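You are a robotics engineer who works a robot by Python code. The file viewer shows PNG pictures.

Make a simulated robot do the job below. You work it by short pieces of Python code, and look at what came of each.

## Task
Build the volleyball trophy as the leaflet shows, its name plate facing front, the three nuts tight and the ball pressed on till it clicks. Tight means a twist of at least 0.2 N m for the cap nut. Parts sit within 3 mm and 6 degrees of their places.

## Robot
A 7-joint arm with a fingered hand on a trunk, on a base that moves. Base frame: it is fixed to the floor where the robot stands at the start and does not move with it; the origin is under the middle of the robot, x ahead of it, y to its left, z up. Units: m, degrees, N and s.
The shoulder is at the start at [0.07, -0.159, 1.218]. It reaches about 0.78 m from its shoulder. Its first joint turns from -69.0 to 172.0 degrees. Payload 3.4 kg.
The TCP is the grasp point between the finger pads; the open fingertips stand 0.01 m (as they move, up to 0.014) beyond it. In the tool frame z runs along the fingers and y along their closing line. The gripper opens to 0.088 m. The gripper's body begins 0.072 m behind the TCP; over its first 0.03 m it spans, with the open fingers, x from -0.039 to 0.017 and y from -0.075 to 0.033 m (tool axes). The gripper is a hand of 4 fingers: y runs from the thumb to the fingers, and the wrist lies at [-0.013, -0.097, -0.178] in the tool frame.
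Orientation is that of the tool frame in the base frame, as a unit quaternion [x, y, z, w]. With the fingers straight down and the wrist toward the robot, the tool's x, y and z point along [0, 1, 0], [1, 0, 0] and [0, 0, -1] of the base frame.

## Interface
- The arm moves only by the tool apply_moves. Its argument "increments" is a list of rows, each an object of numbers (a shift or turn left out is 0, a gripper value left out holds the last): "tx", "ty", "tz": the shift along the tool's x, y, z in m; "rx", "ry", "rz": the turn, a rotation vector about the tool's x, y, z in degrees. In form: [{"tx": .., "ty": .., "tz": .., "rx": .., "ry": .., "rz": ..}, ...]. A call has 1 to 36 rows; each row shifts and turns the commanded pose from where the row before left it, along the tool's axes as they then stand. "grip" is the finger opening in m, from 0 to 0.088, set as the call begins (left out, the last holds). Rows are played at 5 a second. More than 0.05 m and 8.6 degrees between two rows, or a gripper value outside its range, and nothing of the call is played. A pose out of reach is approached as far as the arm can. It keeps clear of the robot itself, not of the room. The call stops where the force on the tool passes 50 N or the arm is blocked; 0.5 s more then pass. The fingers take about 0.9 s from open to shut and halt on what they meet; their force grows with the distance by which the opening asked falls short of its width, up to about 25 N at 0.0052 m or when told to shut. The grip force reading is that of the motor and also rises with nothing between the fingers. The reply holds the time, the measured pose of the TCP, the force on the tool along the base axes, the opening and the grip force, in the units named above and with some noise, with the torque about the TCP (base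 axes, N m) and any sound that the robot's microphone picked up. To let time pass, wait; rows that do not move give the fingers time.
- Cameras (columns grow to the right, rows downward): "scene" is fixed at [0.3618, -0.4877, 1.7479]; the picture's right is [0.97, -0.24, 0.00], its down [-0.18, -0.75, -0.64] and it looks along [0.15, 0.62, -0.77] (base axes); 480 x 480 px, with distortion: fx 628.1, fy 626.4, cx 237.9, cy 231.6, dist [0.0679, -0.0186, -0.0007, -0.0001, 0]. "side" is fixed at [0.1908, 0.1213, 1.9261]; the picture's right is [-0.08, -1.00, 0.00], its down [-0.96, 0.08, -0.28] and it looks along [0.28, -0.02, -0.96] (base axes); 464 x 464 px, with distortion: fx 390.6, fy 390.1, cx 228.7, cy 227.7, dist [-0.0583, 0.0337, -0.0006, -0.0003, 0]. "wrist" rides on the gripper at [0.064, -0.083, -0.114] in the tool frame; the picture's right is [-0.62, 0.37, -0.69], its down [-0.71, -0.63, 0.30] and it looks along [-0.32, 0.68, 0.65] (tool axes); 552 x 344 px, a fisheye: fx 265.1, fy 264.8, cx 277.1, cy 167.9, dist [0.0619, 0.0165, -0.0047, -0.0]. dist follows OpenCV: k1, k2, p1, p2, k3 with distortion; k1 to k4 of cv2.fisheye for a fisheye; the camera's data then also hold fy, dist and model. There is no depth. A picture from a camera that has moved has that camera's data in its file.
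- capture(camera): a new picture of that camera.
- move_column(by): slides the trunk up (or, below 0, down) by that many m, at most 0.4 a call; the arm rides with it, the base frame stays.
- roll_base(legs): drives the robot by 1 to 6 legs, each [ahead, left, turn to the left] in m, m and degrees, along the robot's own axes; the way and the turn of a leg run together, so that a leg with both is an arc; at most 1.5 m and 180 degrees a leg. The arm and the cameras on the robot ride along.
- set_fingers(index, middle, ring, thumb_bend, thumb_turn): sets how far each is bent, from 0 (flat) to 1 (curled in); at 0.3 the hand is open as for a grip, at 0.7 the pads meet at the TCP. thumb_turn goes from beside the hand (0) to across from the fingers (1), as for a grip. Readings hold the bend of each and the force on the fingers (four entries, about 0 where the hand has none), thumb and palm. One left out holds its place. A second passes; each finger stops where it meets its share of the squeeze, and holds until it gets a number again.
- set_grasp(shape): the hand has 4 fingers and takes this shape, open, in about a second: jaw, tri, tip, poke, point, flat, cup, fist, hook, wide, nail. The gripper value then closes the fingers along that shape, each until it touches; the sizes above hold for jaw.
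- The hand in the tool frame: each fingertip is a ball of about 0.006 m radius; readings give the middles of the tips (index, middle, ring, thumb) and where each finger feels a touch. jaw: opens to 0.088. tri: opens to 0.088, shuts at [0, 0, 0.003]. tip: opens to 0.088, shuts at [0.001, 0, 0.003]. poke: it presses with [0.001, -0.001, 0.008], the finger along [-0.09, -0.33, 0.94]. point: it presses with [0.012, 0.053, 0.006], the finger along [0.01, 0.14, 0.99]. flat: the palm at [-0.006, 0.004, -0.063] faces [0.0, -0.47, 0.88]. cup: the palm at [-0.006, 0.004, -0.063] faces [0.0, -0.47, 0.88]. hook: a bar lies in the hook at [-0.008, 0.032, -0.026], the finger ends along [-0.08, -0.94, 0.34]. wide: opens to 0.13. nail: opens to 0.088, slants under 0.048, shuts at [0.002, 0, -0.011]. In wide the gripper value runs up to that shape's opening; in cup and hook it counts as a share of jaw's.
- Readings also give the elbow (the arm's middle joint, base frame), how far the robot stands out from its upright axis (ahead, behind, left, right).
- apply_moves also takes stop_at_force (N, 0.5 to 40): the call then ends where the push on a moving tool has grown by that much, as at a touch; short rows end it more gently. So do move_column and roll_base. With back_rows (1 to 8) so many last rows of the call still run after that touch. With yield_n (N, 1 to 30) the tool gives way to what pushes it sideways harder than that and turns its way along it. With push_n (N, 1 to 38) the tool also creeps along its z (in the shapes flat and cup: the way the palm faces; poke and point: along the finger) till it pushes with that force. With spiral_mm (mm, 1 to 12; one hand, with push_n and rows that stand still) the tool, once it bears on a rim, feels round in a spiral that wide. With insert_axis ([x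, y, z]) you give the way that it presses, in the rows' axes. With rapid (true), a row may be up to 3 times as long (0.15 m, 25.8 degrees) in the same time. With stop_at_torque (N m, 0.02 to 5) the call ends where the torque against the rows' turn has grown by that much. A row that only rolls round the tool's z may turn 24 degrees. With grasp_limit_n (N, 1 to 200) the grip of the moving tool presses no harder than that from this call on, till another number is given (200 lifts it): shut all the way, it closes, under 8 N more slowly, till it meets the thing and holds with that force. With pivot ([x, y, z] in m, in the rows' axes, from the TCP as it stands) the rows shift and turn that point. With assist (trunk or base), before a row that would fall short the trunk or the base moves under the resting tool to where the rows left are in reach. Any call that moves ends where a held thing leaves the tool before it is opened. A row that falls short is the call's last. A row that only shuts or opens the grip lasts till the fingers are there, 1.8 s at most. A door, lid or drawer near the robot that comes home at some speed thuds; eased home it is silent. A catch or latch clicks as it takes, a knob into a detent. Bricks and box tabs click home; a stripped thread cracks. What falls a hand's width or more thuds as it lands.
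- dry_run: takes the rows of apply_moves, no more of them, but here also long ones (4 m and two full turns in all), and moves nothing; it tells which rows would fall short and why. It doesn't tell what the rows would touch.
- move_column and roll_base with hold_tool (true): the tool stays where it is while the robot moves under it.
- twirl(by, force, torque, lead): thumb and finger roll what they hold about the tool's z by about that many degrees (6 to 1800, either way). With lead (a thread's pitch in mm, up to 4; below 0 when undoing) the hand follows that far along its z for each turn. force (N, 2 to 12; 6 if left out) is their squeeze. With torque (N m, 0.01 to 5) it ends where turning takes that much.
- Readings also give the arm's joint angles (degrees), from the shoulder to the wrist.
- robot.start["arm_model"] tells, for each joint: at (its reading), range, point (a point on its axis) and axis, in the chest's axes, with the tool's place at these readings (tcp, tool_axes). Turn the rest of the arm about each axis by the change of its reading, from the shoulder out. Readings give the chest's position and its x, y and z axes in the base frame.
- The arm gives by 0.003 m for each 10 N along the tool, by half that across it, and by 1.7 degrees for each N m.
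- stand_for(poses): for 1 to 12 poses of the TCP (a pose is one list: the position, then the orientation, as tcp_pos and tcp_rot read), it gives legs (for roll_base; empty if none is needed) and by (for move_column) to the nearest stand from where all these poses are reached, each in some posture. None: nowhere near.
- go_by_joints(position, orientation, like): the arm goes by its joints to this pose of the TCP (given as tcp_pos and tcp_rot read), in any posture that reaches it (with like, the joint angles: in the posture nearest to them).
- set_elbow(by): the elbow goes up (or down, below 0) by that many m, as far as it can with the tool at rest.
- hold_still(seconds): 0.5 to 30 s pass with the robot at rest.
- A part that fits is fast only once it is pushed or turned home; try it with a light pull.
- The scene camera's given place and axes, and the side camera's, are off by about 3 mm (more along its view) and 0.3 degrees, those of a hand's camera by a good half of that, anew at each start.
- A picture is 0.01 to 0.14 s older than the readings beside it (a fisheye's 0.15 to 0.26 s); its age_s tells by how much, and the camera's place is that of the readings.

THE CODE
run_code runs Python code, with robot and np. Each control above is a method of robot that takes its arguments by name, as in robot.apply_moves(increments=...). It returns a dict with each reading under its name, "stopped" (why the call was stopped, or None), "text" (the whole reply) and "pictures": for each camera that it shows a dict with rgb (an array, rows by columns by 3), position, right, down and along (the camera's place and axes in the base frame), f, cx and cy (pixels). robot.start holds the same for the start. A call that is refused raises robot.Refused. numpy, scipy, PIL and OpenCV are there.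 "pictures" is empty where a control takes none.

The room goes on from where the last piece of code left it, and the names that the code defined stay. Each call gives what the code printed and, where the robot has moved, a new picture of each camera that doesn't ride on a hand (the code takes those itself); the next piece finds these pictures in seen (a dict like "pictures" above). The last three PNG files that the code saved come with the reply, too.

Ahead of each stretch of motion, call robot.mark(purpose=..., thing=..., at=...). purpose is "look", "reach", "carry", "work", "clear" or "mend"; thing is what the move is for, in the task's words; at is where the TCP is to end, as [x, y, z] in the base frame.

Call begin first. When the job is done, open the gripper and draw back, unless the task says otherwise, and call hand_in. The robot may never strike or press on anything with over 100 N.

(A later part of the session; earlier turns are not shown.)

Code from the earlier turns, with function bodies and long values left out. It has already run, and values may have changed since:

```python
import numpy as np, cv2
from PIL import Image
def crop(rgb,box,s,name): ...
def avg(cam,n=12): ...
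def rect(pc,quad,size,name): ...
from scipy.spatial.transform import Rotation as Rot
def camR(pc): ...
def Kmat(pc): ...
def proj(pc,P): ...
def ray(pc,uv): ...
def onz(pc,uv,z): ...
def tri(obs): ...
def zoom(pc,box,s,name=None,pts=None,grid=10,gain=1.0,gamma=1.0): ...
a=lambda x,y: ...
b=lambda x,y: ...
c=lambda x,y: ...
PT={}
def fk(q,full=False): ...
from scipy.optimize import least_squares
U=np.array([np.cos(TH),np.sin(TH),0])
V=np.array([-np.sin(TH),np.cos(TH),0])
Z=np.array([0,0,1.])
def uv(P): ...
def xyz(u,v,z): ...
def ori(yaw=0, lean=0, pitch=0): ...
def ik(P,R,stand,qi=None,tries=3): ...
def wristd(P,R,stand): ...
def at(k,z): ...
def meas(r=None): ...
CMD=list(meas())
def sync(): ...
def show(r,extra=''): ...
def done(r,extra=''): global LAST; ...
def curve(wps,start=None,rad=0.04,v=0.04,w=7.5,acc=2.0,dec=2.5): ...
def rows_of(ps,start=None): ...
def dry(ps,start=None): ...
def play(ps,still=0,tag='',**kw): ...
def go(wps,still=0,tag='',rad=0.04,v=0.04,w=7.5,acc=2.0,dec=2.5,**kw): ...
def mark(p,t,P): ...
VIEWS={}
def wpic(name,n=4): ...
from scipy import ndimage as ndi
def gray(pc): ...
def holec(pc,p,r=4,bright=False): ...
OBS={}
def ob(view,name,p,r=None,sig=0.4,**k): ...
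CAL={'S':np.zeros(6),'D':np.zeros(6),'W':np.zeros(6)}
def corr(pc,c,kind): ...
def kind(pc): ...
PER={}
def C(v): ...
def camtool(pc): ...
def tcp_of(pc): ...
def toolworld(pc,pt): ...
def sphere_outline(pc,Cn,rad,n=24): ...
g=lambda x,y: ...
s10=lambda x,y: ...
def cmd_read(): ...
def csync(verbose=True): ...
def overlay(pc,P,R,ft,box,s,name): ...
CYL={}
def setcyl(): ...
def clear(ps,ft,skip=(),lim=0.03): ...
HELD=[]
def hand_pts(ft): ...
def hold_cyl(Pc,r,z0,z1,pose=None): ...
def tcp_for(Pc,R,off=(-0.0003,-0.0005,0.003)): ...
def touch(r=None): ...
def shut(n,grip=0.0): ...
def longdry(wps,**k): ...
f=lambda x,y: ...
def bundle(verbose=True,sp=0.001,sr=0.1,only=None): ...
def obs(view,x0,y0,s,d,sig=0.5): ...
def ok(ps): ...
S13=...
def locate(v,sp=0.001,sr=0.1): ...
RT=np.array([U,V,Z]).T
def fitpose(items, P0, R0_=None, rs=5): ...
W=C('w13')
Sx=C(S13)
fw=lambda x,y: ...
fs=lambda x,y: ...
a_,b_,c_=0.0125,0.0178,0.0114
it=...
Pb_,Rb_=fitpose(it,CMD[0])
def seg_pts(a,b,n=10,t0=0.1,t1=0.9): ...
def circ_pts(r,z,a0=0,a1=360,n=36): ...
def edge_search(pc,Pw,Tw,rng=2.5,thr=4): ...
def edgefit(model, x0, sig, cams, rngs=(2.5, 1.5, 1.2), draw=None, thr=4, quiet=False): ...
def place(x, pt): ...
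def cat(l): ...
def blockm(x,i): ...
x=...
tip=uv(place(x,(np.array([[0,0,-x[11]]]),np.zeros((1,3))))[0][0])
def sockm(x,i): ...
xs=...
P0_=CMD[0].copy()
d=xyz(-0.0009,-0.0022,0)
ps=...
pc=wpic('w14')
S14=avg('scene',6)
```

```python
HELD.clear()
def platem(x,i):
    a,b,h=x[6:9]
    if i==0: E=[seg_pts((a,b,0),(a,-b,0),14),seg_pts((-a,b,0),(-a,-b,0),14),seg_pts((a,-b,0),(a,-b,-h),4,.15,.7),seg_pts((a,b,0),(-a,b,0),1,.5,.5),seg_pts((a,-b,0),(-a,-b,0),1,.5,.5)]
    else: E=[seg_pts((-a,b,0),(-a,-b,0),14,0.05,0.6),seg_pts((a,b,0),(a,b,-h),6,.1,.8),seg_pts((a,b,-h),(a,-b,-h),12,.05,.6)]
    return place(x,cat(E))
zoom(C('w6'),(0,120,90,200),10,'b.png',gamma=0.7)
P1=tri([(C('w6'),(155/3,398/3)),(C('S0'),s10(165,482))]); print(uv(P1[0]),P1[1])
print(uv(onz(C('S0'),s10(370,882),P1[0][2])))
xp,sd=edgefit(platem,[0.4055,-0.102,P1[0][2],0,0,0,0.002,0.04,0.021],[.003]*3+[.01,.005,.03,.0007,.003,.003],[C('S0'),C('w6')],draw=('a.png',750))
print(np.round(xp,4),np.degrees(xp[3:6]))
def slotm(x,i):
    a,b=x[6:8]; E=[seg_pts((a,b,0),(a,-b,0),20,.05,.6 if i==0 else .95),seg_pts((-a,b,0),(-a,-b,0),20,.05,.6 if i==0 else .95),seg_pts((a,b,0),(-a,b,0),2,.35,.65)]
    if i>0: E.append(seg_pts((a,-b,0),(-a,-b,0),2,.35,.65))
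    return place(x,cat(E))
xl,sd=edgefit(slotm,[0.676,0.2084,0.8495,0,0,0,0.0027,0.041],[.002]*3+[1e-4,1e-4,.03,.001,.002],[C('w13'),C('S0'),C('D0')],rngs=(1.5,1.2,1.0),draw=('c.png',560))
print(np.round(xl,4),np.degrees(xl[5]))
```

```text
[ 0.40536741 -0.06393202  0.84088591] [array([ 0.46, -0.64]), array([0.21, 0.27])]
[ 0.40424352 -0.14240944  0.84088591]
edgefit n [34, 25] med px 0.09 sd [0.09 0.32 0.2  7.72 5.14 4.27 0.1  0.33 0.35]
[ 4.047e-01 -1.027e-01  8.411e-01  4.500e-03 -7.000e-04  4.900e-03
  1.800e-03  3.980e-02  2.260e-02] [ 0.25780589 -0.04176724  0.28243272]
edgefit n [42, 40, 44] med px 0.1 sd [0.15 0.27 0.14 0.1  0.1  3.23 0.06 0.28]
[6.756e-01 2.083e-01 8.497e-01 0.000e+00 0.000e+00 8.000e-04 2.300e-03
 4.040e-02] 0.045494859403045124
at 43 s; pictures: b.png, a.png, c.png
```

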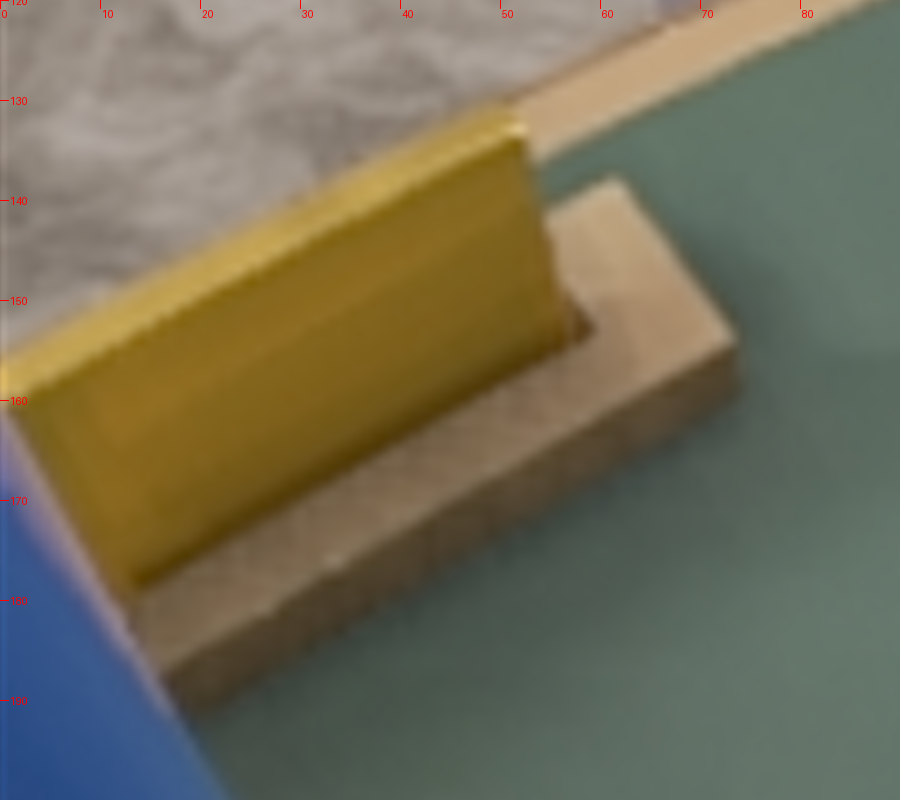

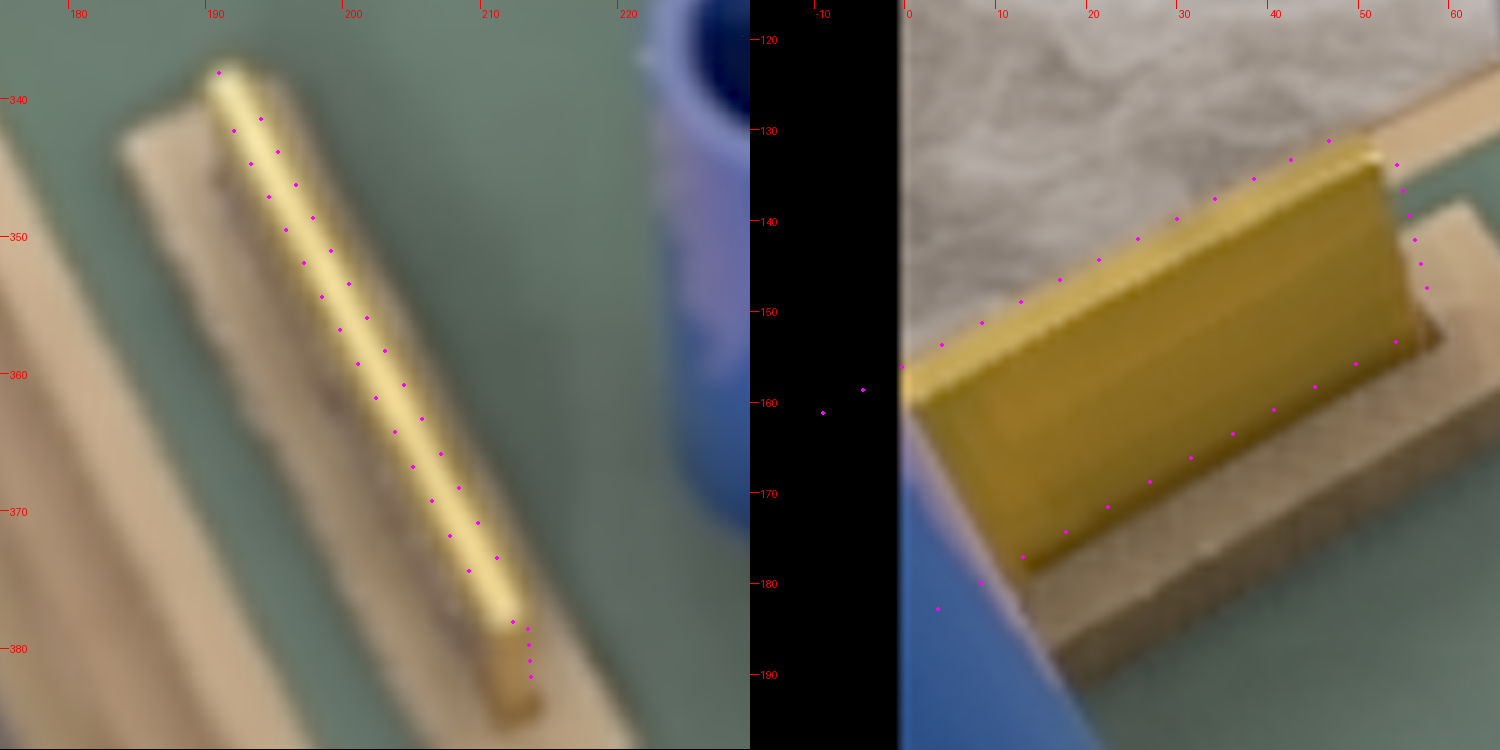

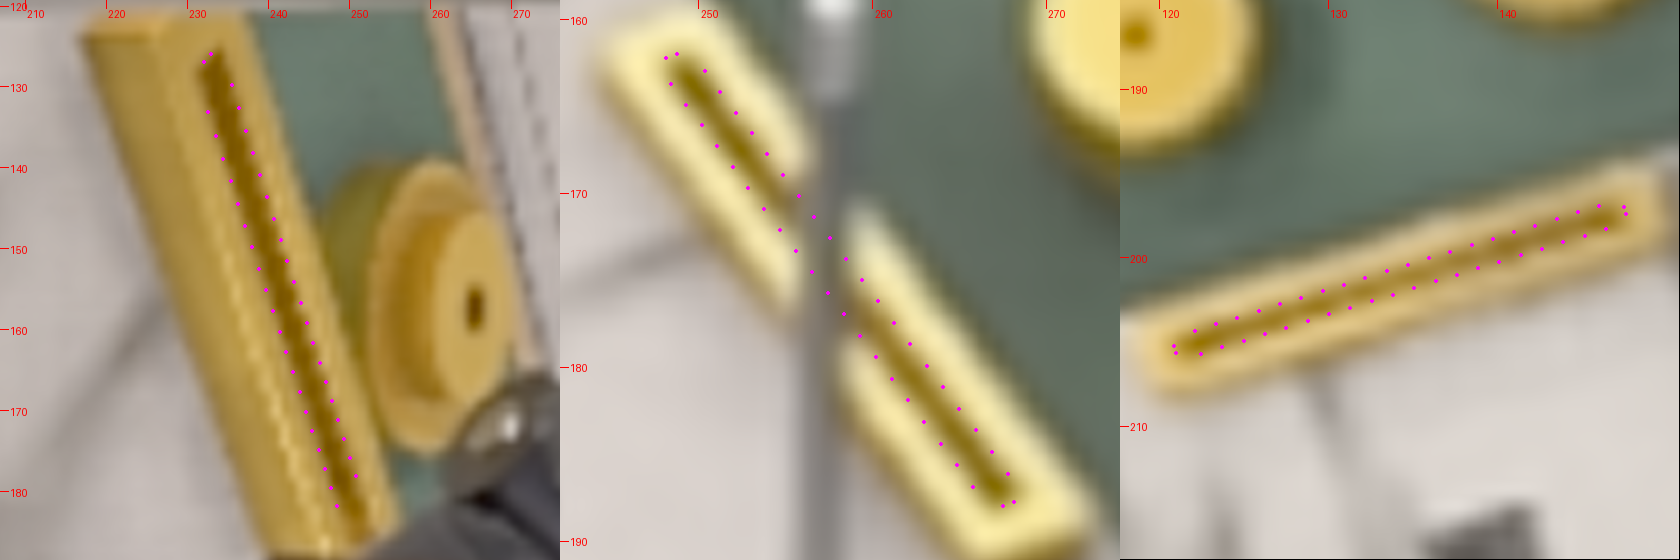

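```python
def ft_tri(w): 
    y=w/2+0.0062; return [[0.007,y,0.004],[-0.0073,y,0.0035],[-0.021,-0.006,-0.048],[0.0,-y-0.0005,0.003]]
CYL.pop('plate',None); CYL['block']=(PT['socket'],0.02,0.84,0.8655)
for dv in (0.008,0.014):
  for l in (0,-5,-10):
    Pp=xyz(0.4047,-0.1027+dv,0.834); Pq=xyz(0.6756,0.2083-dv,0.8645)
    print(dv,l,'pick',clear([(Pp+Z*z,ori(180,l,0)) for z in (0,0.02,0.04)],ft_tri(0.018)),'place',clear([(Pq,ori(0,l,0))],ft_tri(0.012)))
Pp=xyz(0.4047,-0.1027+0.012,0.834); Rp=ori(180,-4,0)
for sg in (1,-1):
    wps=[(CMD[0]+Z*0.165,CMD[1]),(xyz(0.56,0.05,1.03),ori(60*sg,10,0)),(xyz(0.45,-0.07,0.98),ori(140*sg,0,0)),(Pp+Z*0.09,Rp),(Pp+Z*0.035,Rp)]
    ps=curve(wps,w=8.3,v=0.045); print(len(ps),ok(ps),clear(ps,ft_tri(0.04)))
```

```text
0.008 0 pick {'tubeC': (np.float64(2.7), 'thumb')} place {'rodL': (np.float64(29.2), 'cam'), 'rodR': (np.float64(14.3), 'ring'), 'rodN': (np.float64(21.2), 'ring'), 'block': (np.float64(8.3), 'thumb')}
0.008 -5 pick {'tubeC': (np.float64(5.4), 'thumb')} place {'rodR': (np.float64(5.1), 'ring'), 'rodN': (np.float64(25.5), 'ring'), 'block': (np.float64(8.4), 'thumb')}
0.008 -10 pick {'tubeC': (np.float64(8.0), 'thumb')} place {'rodR': (np.float64(-4.0), 'ring'), 'rodN': (np.float64(27.3), 'cam'), 'block': (np.float64(8.5), 'thumb')}
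0.014 0 pick {'tubeC': (np.float64(7.2), 'thumb')} place {'rodR': (np.float64(8.4), 'ring'), 'rodN': (np.float64(23.3), 'ring'), 'block': (np.float64(9.9), 'thumb')}
0.014 -5 pick {'tubeC': (np.float64(10.4), 'thumb')} place {'rodR': (np.float64(-0.7), 'ring'), 'rodN': (np.float64(29.0), 'ring'), 'block': (np.float64(10.2), 'thumb')}
0.014 -10 pick {'tubeC': (np.float64(13.1), 'thumb')} place {'rodR': (np.float64(-3.1), 'ring'), 'rodN': (np.float64(22.9), 'cam'), 'block': (np.float64(10.4), 'thumb')}
29 (True, 'every row is in reach') {'rodL': (np.float64(11.0), 'palm'), 'rodN': (np.float64(13.5), 'ring'), 'block': (np.float64(-2.7), 'thumb'), 'tubeC': (np.float64(8.0), 'thumb')}
29 (True, 'every row is in reach') {'rodL': (np.float64(11.0), 'palm'), 'rodN': (np.float64(13.5), 'ring'), 'block': (np.float64(-2.7), 'thumb'), 'tubeC': (np.float64(8.0), 'thumb')}
at 43 s; pictures: scene, side
```

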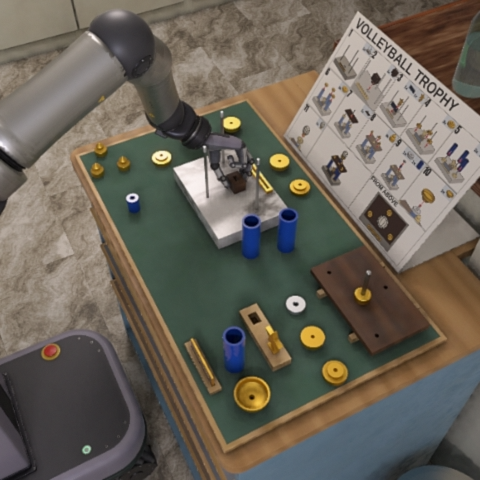

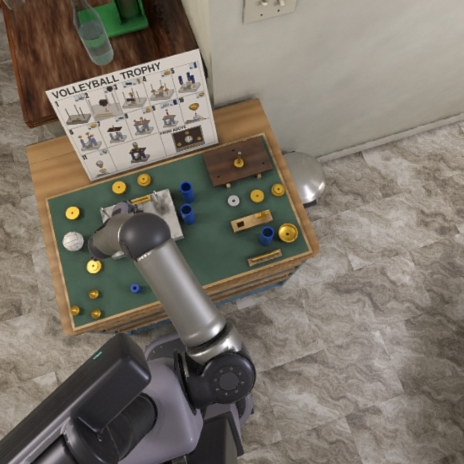

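```python
Pp=xyz(0.4047,-0.1027+0.013,0.834); Rp=ori(180,0,0)
mark('clear','dark block',CMD[0]+Z*0.165)
done(robot.apply_moves(increments=[dict(tx=0.0)],grip=0.036))
mark('reach','name plate',Pp)
wps=[(CMD[0]+Z*0.17,CMD[1]),(xyz(0.56,0.05,1.035),ori(-60,10,0)),(xyz(0.45,-0.07,0.985),ori(-140,0,0)),(Pp+Z*0.09,Rp),(Pp+Z*0.035,Rp)]
ps=curve(wps,w=8,v=0.043); g_=ok(ps); print(len(ps),g_,clear(ps[4:],ft_tri(0.036)))
if g_[0]:
    play(ps,still=2)
    pc=wpic('w15'); S15=avg('scene',6); VIEWS['S15']=S15
    zoom(C('w15'),(0,0,460,344),3,'a.png',grid=20,pts=place(xp,cat([seg_pts((0,0.04,0),(0,-0.04,0),9,0,1)]))[0],gamma=0.75)
    zoom(C(S15),(200,140,290,210),10,'b.png',gamma=0.7)
```

```text
t 44.9 uvz [0.6286 0.2119 0.855 ] err mm [ 0.2 -0.8  0.4] deg [ 0.25  0.09 -0.06] F [-0.1  0.2  0.8] T [0.03, -0.03, -0.04] w 0.0372 ff 0.0 [0.6, 0.0, 0.1, 0.0, 0.1, 0.0] q [114.5, -10.2, 27.1, 93.9, 71.2, 55.8, -78.6] stop None ['mean force: [-0.01, 0.06, 1.05]', 'touch: [[0.0104, 0.0269, 0.0097], -, -, -]', "joints allow a turn about the tool's z of: [90.0, -40.0]"]
30 (True, 'every row is in reach') {'tubeC': (np.float64(7.1), 'thumb')}
 t 51.4 uvz [ 0.4052 -0.0894  0.8701] err mm [0.5 0.3 1.1] deg [ 0.07 -0.09 -0.01] F [-0.6 -0.1 -0.1] T [0.0, 0.01, 0.01] w 0.0361 ff 0.0 [0.0, 0.0, 0.0, 0.0, 0.1, 0.0] q [134.1, 39.1, -6.2, 105.9, 138.4, 64.8, 5.9] stop None ['mean force: [0.05, -0.06, -0.04]', "joints allow a turn about the tool's z of: [90.0, -360.0]"]
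at 51 s; pictures: scene, side, a.png, b.png
```

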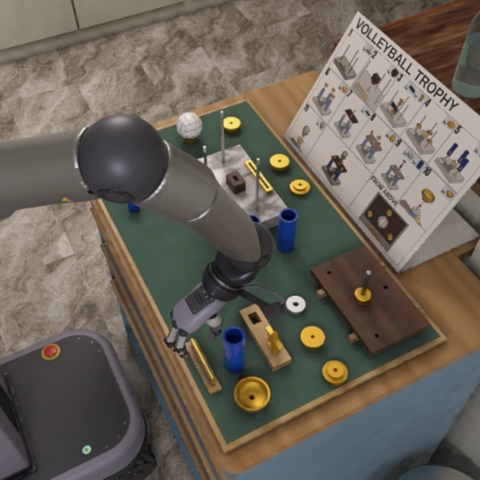

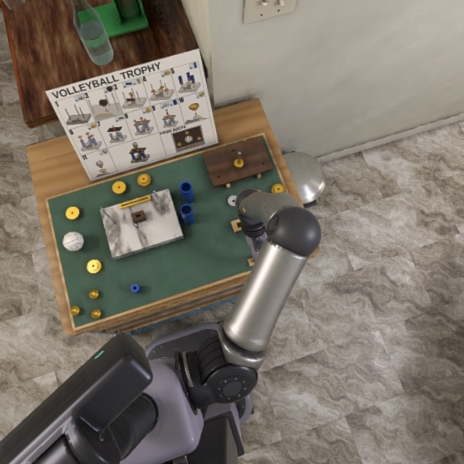

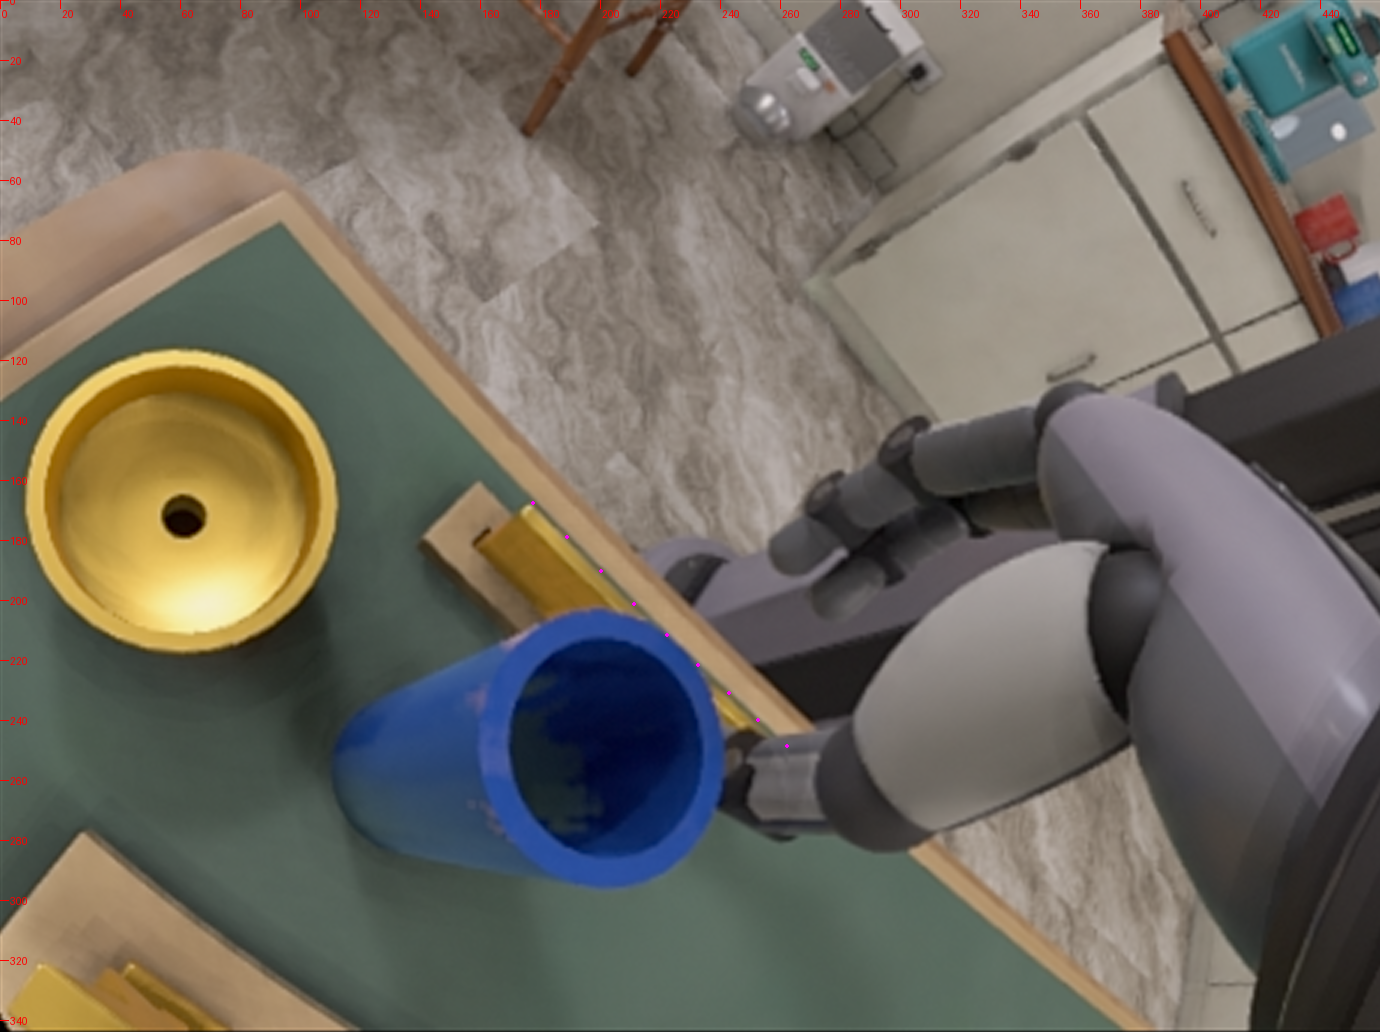

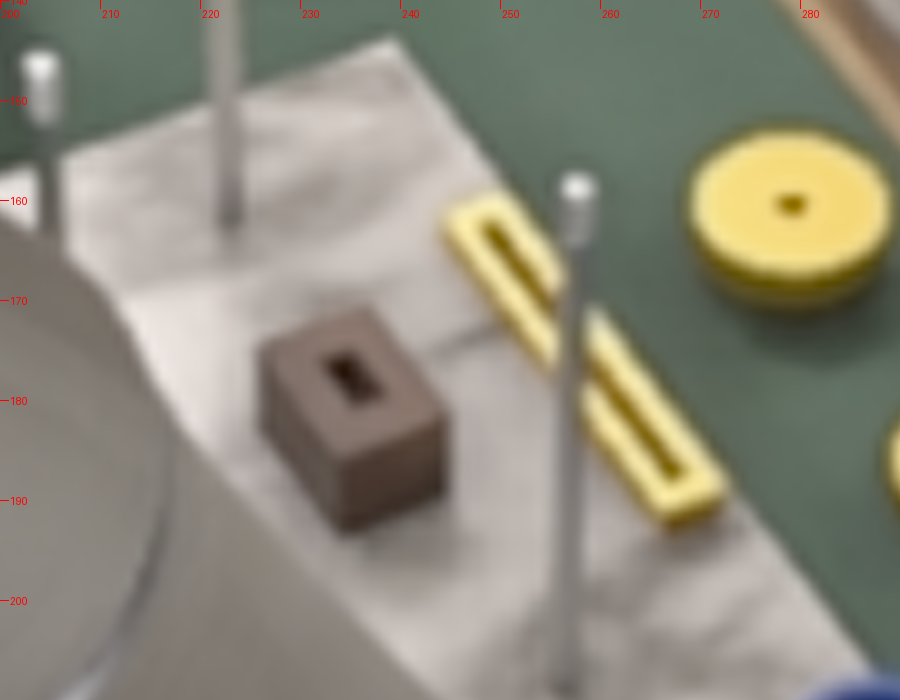

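```python
csync()
Pp=xyz(0.4047,-0.0897,0.8335)
go([(Pp,Rp)],v=0.018,grip=0.018,acc=2.5)
shut(5); pa=wpic('w16')
mark('carry','name plate',xyz(0.6756,0.1953,0.8645))
go([(Pp+Z*0.018,Rp)],v=0.008,still=1); print(touch())
pb=wpic('w17')
im=Image.new('RGB',(1600,800)); im.paste(zoom(pa,(150,110,350,310),4,gamma=0.7),(0,0)); im.paste(zoom(pb,(150,110,350,310),4,gamma=0.7),(800,0)); im.save('a.png')
S17=avg('scene',6); zoom(C(S17),(160,300,260,410),8,'b.png',gamma=0.7)
```

```text
csync [ 0.3 -0.3  0.2] [-0.   -0.13  0.01] 0.001 20
 t 52.9 uvz [ 0.4048 -0.0899  0.8342] err mm [ 0.1 -0.2  0.7] deg [0.25 0.05 0.15] F [ 0.5 -0.3  0.3] T [0.01, -0.03, -0.01] w 0.0175 ff 0.1 [0.1, 0.0, 0.0, 0.1, 0.0, 0.1] q [125.6, 38.7, -3.8, 102.5, 138.8, 60.6, 5.4] stop None ["joints allow a turn about the tool's z of: [100.0, -360.0]"]
shut t 54.4 uvz [ 0.4044 -0.0902  0.8346] err mm [-0.3 -0.5  1.1] deg [0.25 0.05 0.15] F [-0.5 -0.4  0.2] T [0.07, -0.04, -0.06] w 0.0 ff 5.0 [2.9, 3.0, 0.1, 0.0, 5.8, 0.0] q [125.8, 38.7, -3.9, 102.6, 138.8, 60.6, 5.4] stop None ['mean force: [-0.08, -0.07, 0.28]', 'touch: [[0.0069, 0.0019, 0.0041], [-0.0065, 0.0035, 0.0032], -, [0.0002, -0.0009, 0.0024]]', "joints allow a turn about the tool's z of: [100.0, -360.0]"]
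[[0.0075, 0.0066, 0.0047], [-0.007, 0.0064, 0.0021], [-0.021, -0.0065, -0.0501], [0.0003, -0.0056, 0.003]]
 t 55.8 uvz [ 0.4046 -0.0898  0.8521] err mm [-0.1 -0.1  0.6] deg [0.25 0.05 0.15] F [ 0.7 -0.5 -0.8] T [-0.01, -0.01, -0.01] w 0.0 ff 4.8 [2.7, 3.0, 0.1, 0.1, 5.8, 0.0] q [130.0, 38.7, -5.3, 104.4, 138.8, 62.5, 5.5] stop None ['touch: [[0.0083, 0.0029, 0.0036], [-0.0071, 0.0025, 0.0032], -, [-0.0001, -0.0009, 0.0035]]', "joints allow a turn about the tool's z of: [100.0, -360.0]"]
['fingertips: [[0.0081, 0.0073, 0.0038], [-0.007, 0.0064, 0.0021], [-0.0202, -0.0047, -0.0531], [0.0003, -0.0056, 0.003]]', 'touch: [[0.0083, 0.0029, 0.0036], [-0.0071, 0.0025, 0.0032], -, [-0.0001, -0.0009, 0.0035]]']
at 56 s; pictures: scene, side, a.png, b.png
```

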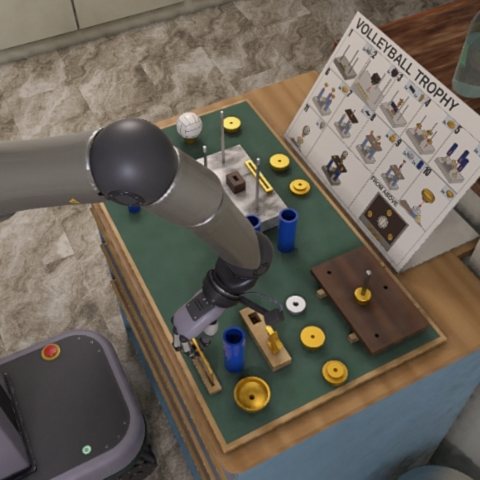

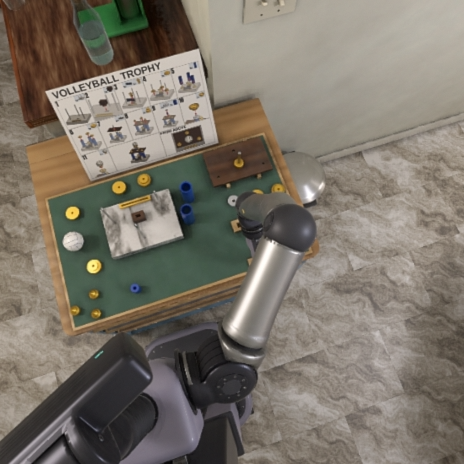

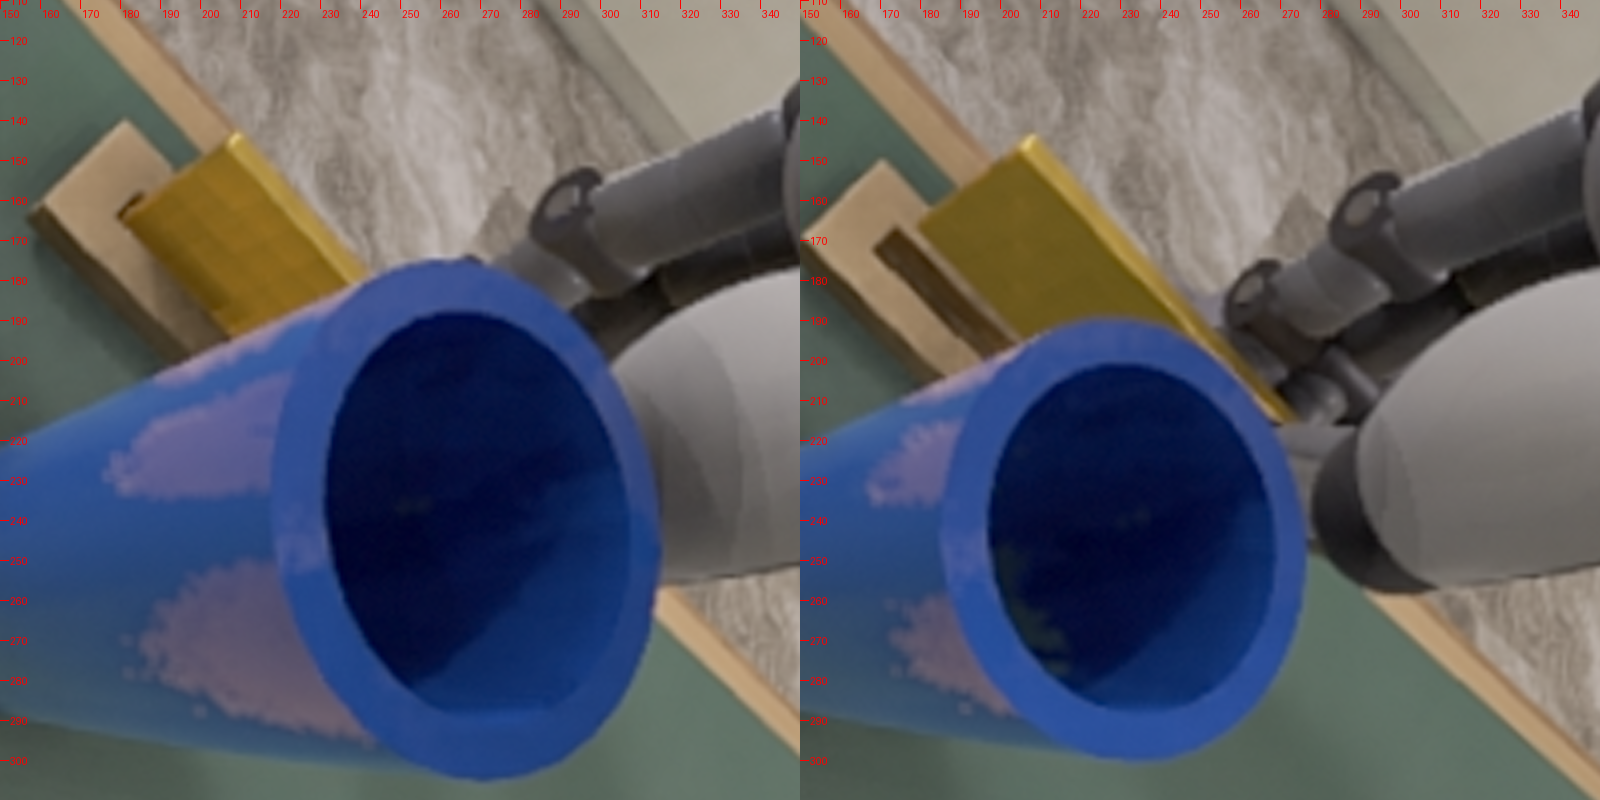

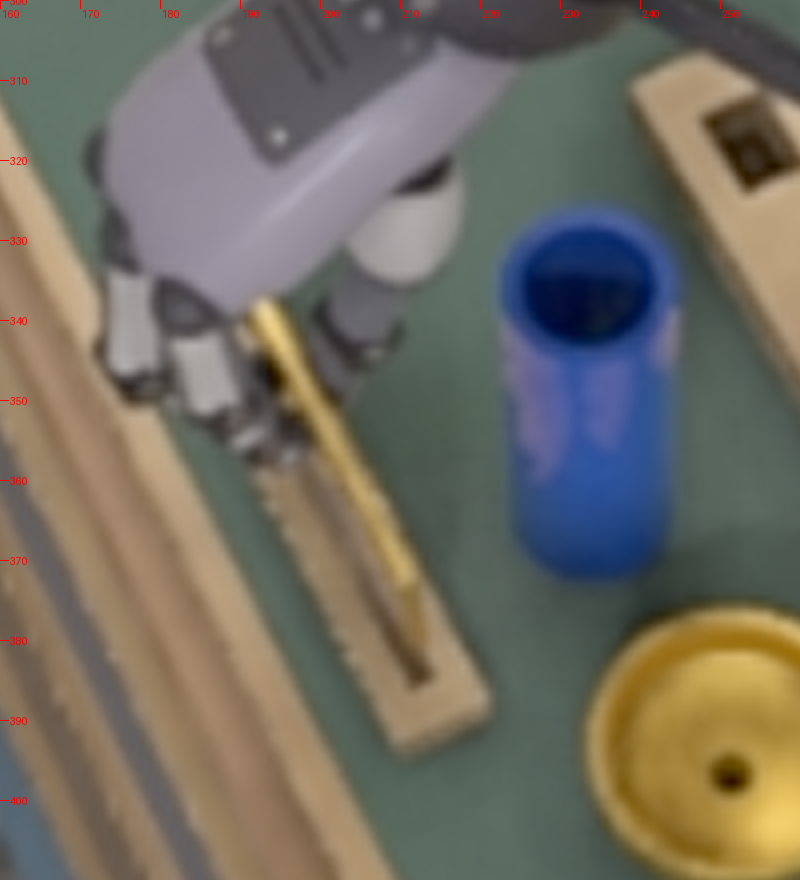

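```python
HELD[:]=[(np.array([x,0.001,z]),0.003) for x in np.linspace(-0.027,0.053,9) for z in (-0.007,0.008,0.023)]
Rq=ori(0,0,0); pre=xyz(0.6750,0.1953,0.884)
wps=[(Pp+Z*0.10,Rp),(xyz(0.46,-0.06,0.99),ori(-140,0,0)),(xyz(0.58,0.07,1.03),ori(-65,0,0)),(np.r_[pre[:2],1.015],Rq),(pre,Rq)]
ps=curve(wps,w=7.5,v=0.04,acc=3,dec=3.5); g_=ok(ps); print(len(ps),g_,clear(ps,ft_tri(0.001)))
if g_[0]:
    play(ps,still=2); print(touch())
    pc=wpic('w18'); S18=avg('scene',8); D18=avg('side',6)
    zoom(C('w18'),(0,0,460,344),3,'a.png',grid=20,pts=np.array(list(PT.values())),gamma=0.75)
    zoom(C(S18),(210,120,310,220),9,'b.png',gamma=0.7)
    zoom(C('w18'),(140,110,320,290),6,'c.png',gamma=0.7)
```

```text
32 (True, 'every row is in reach') {'tubeC': (np.float64(8.5), 'thumb'), 'rodR': (np.float64(18.7), 'ring'), 'block': (np.float64(22.2), 'thumb')}
 t 62.6 uvz [0.6743 0.1936 0.8837] err mm [-0.7 -1.7 -0.3] deg [-0.05  0.25 -0.01] F [-0.  -0.1  0.8] T [-0.05, 0.01, 0.01] w 0.0 ff 4.7 [2.8, 2.6, 0.0, 0.1, 5.4, 0.0] q [116.8, 14.2, 30.8, 94.6, 63.1, 31.9, -78.6] stop None ['mean force: [-0.18, 0.16, -0.35]', 'touch: [[0.0077, 0.0021, 0.0032], [-0.0077, 0.0011, 0.0024], -, [0.0004, -0.0017, 0.0031]]', "joints allow a turn about the tool's z of: [110.0, -120.0]"]
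['fingertips: [[0.0088, 0.0057, 0.003], [-0.007, 0.0064, 0.0021], [-0.021, -0.0035, -0.0538], [0.0003, -0.0056, 0.003]]', 'touch: [[0.0077, 0.0021, 0.0032], [-0.0077, 0.0011, 0.0024], -, [0.0004, -0.0017, 0.0031]]']
at 63 s; pictures: scene, side, a.png, b.png, c.png
```

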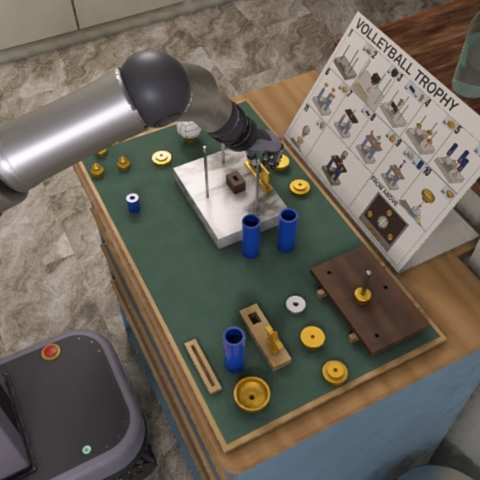

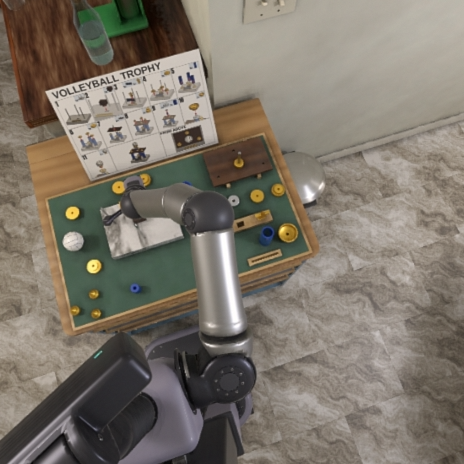

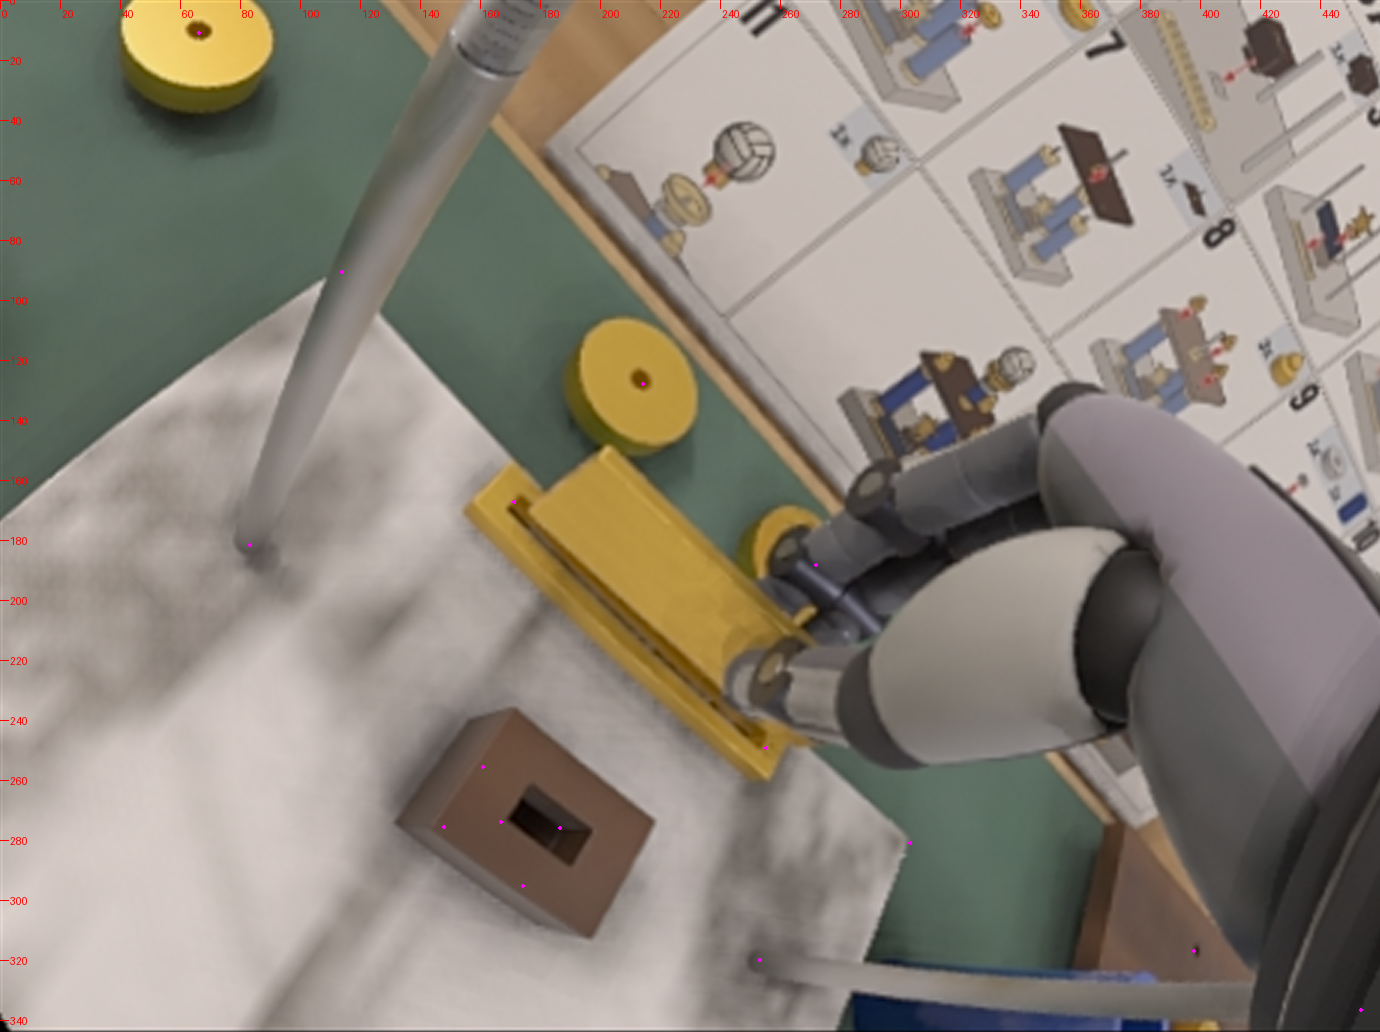

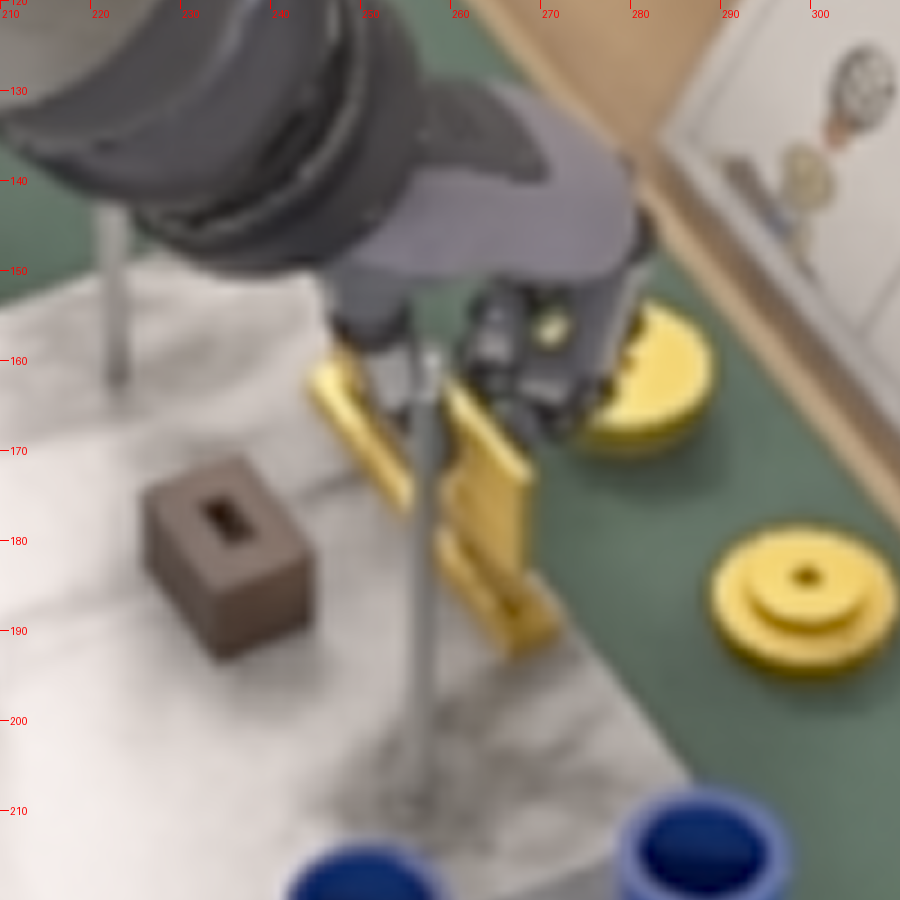

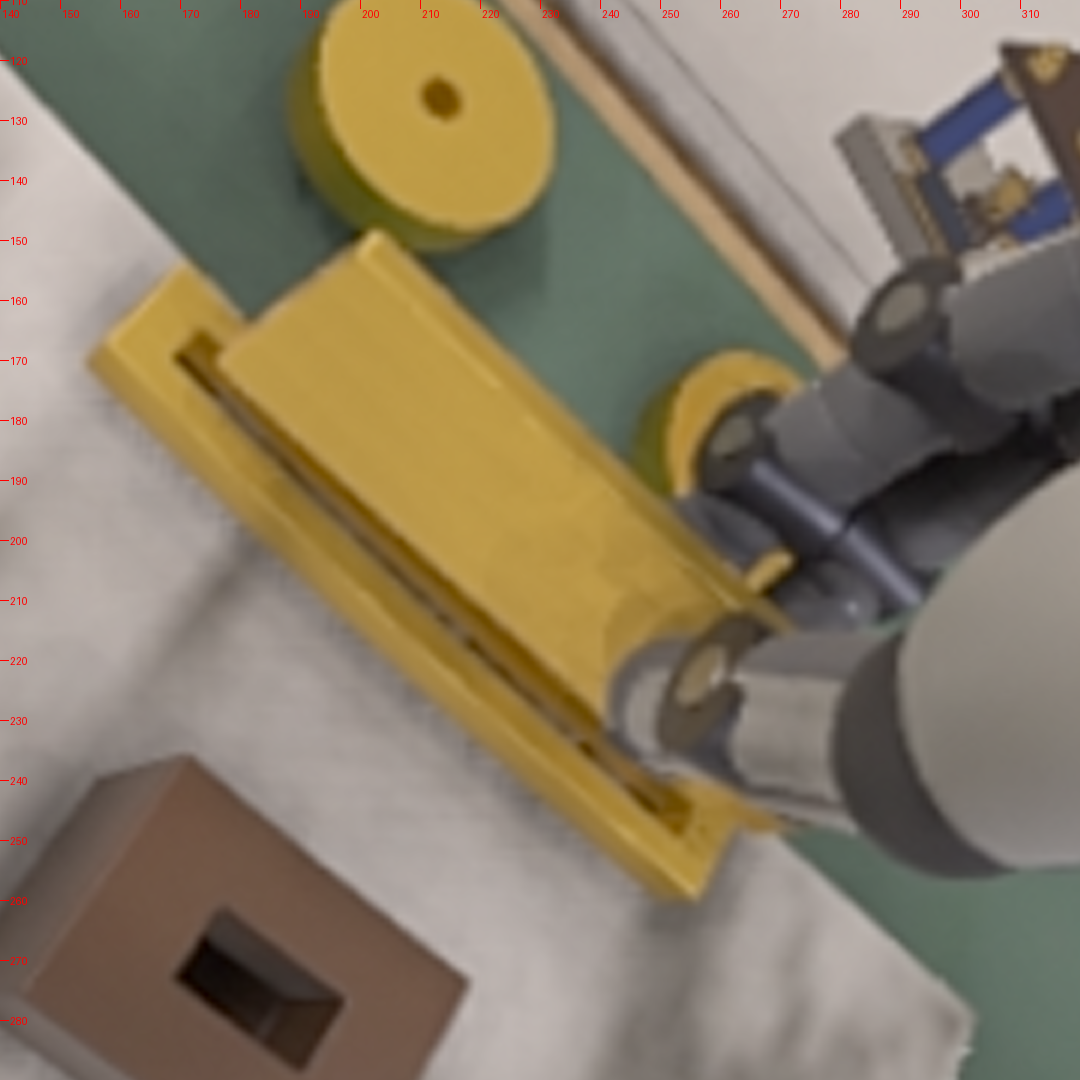

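```python
ob('w18','capA',(199/3,30/3),7,0.4); ob('w18','capB',(641/3,379/3),6,0.4); ob('w18','h2',(1195/3,951/3),4,0.6)
obs('w18',0,0,3,dict(rodLb=(249,543),rodRb=(761,961),baseFR=(909,843)),0.8)
obs('w18',140,110,6,dict(slotL=(189,342),slotR=(684,822)),0.6)
bundle(only=['slot','cap'])
W=C('w18'); Sx=C(S18)
def slotm(x,i):
    a,b=x[6:8]; E=[seg_pts((-a,b,0),(-a,-b,0),20,.05,.95),seg_pts((a,b,0),(-a,b,0),3,.25,.75),seg_pts((a,-b,0),(-a,-b,0),3,.25,.75),seg_pts((a,b,0),(a,-b,0),20,*((.85,.98) if i==0 else (.05,.95)))]
    return place(x,cat(E))
xl,sd=edgefit(slotm,[0.6756,0.2083,0.8497,0,0,0,0.0023,0.0404],[.002]*3+[1e-4,1e-4,.03,.001,.002],[W,C('S0'),C('D0')],rngs=(1.2,1.0,1.0),draw=('c.png',560))
print(np.round(xl,4),np.degrees(xl[5]))
fw=lambda x,y:(140+x/6,110+y/6); fs=lambda x,y:(210+x/9,120+y/9)
hh=0.030
it=[(W,(0.0018,0.04,0),fw(379,229),.5),(W,(-0.0018,0.04,0),fw(362,247),.8),(W,(-0.0018,0.04,-hh),fw(214,359),.6),(W,(0.0018,0.0,0),fw(668,510),30),
    (Sx,(0,-0.04,0),fs(524,474),.5),(Sx,(0,-0.04,-hh),fs(517,572),.7),(W,(-0.0018,-0.04,-hh),fw(772,835),1.5)]
Pq_,Rq_=fitpose(it,xyz(0.675,0.208,0.89),rs=6)
def platem(x,i):
    a,b,h=x[6:9]
    if i==0: E=[seg_pts((a,b,0),(a,-b,0),16,.03,.5),seg_pts((-a,b,0),(-a,b,-h),8,.1,.75),seg_pts((-a,b,-h),(-a,-b,-h),18,.08,.68),seg_pts((-a,-b,0),(-a,-b,-h),2,.85,.95)]
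    else: E=[seg_pts((a,b,0),(a,-b,0),6,.68,.95),seg_pts((a,-b,0),(a,-b,-h),7,.1,.8),seg_pts((-a,b,0),(-a,-b,0),6,.68,.95)]
    return place(x,cat(E))
x0=np.r_[uv(Pq_),Rot.from_matrix(RT.T@Rq_).as_rotvec(),0.0018,0.04,hh]
xp,sd=edgefit(platem,x0,[.002]*3+[.05]*3+[.0003,.0003,.001],[W,Sx],rngs=(1.8,1.2,1.0),draw=('a.png',750))
print(np.round(xp,4),np.degrees(xp[3:6]))
print(np.round([uv(p) for p in place(xp,(np.array([[0,0.04,-xp[8]],[0,0,-xp[8]],[0,-0.04,-xp[8]]]),np.zeros((3,3))))[0]],4))
```

```text
cost 53.04955303727572 241
S [-2.5  1.5  1.6] [-0.07 -0.    0.02]
D [ 0.6 -1.   3.4] [-0.25  0.13  0.06]
W [ 1.3 -0.6 -1.4] [0.11 0.05 0.14]
w0 [-0.   0.  -0.2] [-0.   -0.01  0.01] {}
w1 [0.6 1.7 0.9] [-0.05  0.04  0.01] {'deckNL': [0.1, -0.9]}
w11 [0.4 0.3 1.1] [-0.08  0.07 -0.02] {'slotL': [0.8, 0.3]}
w13 [-0.9 -0.8 -0.6] [ 0.06 -0.03  0.02] {}
w18 [0.1 0.5 0.3] [-0.02 -0.01  0.03] {}
w2 [ 0.4 -0.7 -1.5] [ 0.07 -0.04 -0.01] {'deckNL': [1.1, -0.3]}
w3 [ 0.6 -0.4 -0.3] [0.03 0.06 0.01] {'deckNL': [-0.1, 1.0]}
w5 [ 10.  -31.  -21.3] [ 0.02  0.48 -0.15] {}
w6 [0.1 0.2 0.1] [-0.01  0.01  0.02] {'baseNL': [0.4, -1.3], 'rodNb': [-0.7, 0.5]}
w9 [ 0.4  0.  -0.4] [ 0.02 -0.03 -0.03] {'kNL': [-1.5, -0.2], 'tubeB': [1.2, 0.3]}
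S0 {'slotR': [-0.3, -0.7]}
D0 {'baseNR': [-0.5, -0.4]}
capA [0.7113 0.3983 0.8257] [1.  1.4 1.6]
capB [0.7471 0.2457 0.8252] [0.8 0.7 0.9]
capC [ 0.5885 -0.1432  0.825 ] [0.6 0.6 0.8]
slotL [0.6766 0.2493 0.8491] [0.8 0.7 0.9]
slotR [0.6764 0.168  0.849 ] [0.8 0.6 0.8]
edgefit n [41, 43, 46] med px 0.1 sd [0.16 0.11 0.28 0.1  0.1  1.99 0.06 0.11]
[ 0.6761  0.2087  0.8493 -0.      0.      0.0036  0.0024  0.0405] 0.2061113959319743
pose [0.6726 0.2072 0.8932] rot uvz [-0.3 -1.2  2.8] sd [0.8 0.3 1.1] [0.8 0.9 0.7] res [ 0.5 -0.9 -0.9  1.4  0.2  0.2  0.2  0.2  0.  -0.4  0.7 -0.3 -1.1  0.5]
edgefit n [44, 19] med px 0.09 sd [ 0.48  0.26  0.68 10.46 17.88  7.26  0.16  0.23  0.86]
[ 0.672   0.2092  0.8934 -0.0193 -0.0175  0.034   0.0019  0.0389  0.0299] [-1.10575379 -1.0035218   1.94826156]
[[0.6712 0.2486 0.8627]
 [0.6725 0.2086 0.8635]
 [0.6739 0.1686 0.8643]]
at 63 s; pictures: c.png, a.png
```

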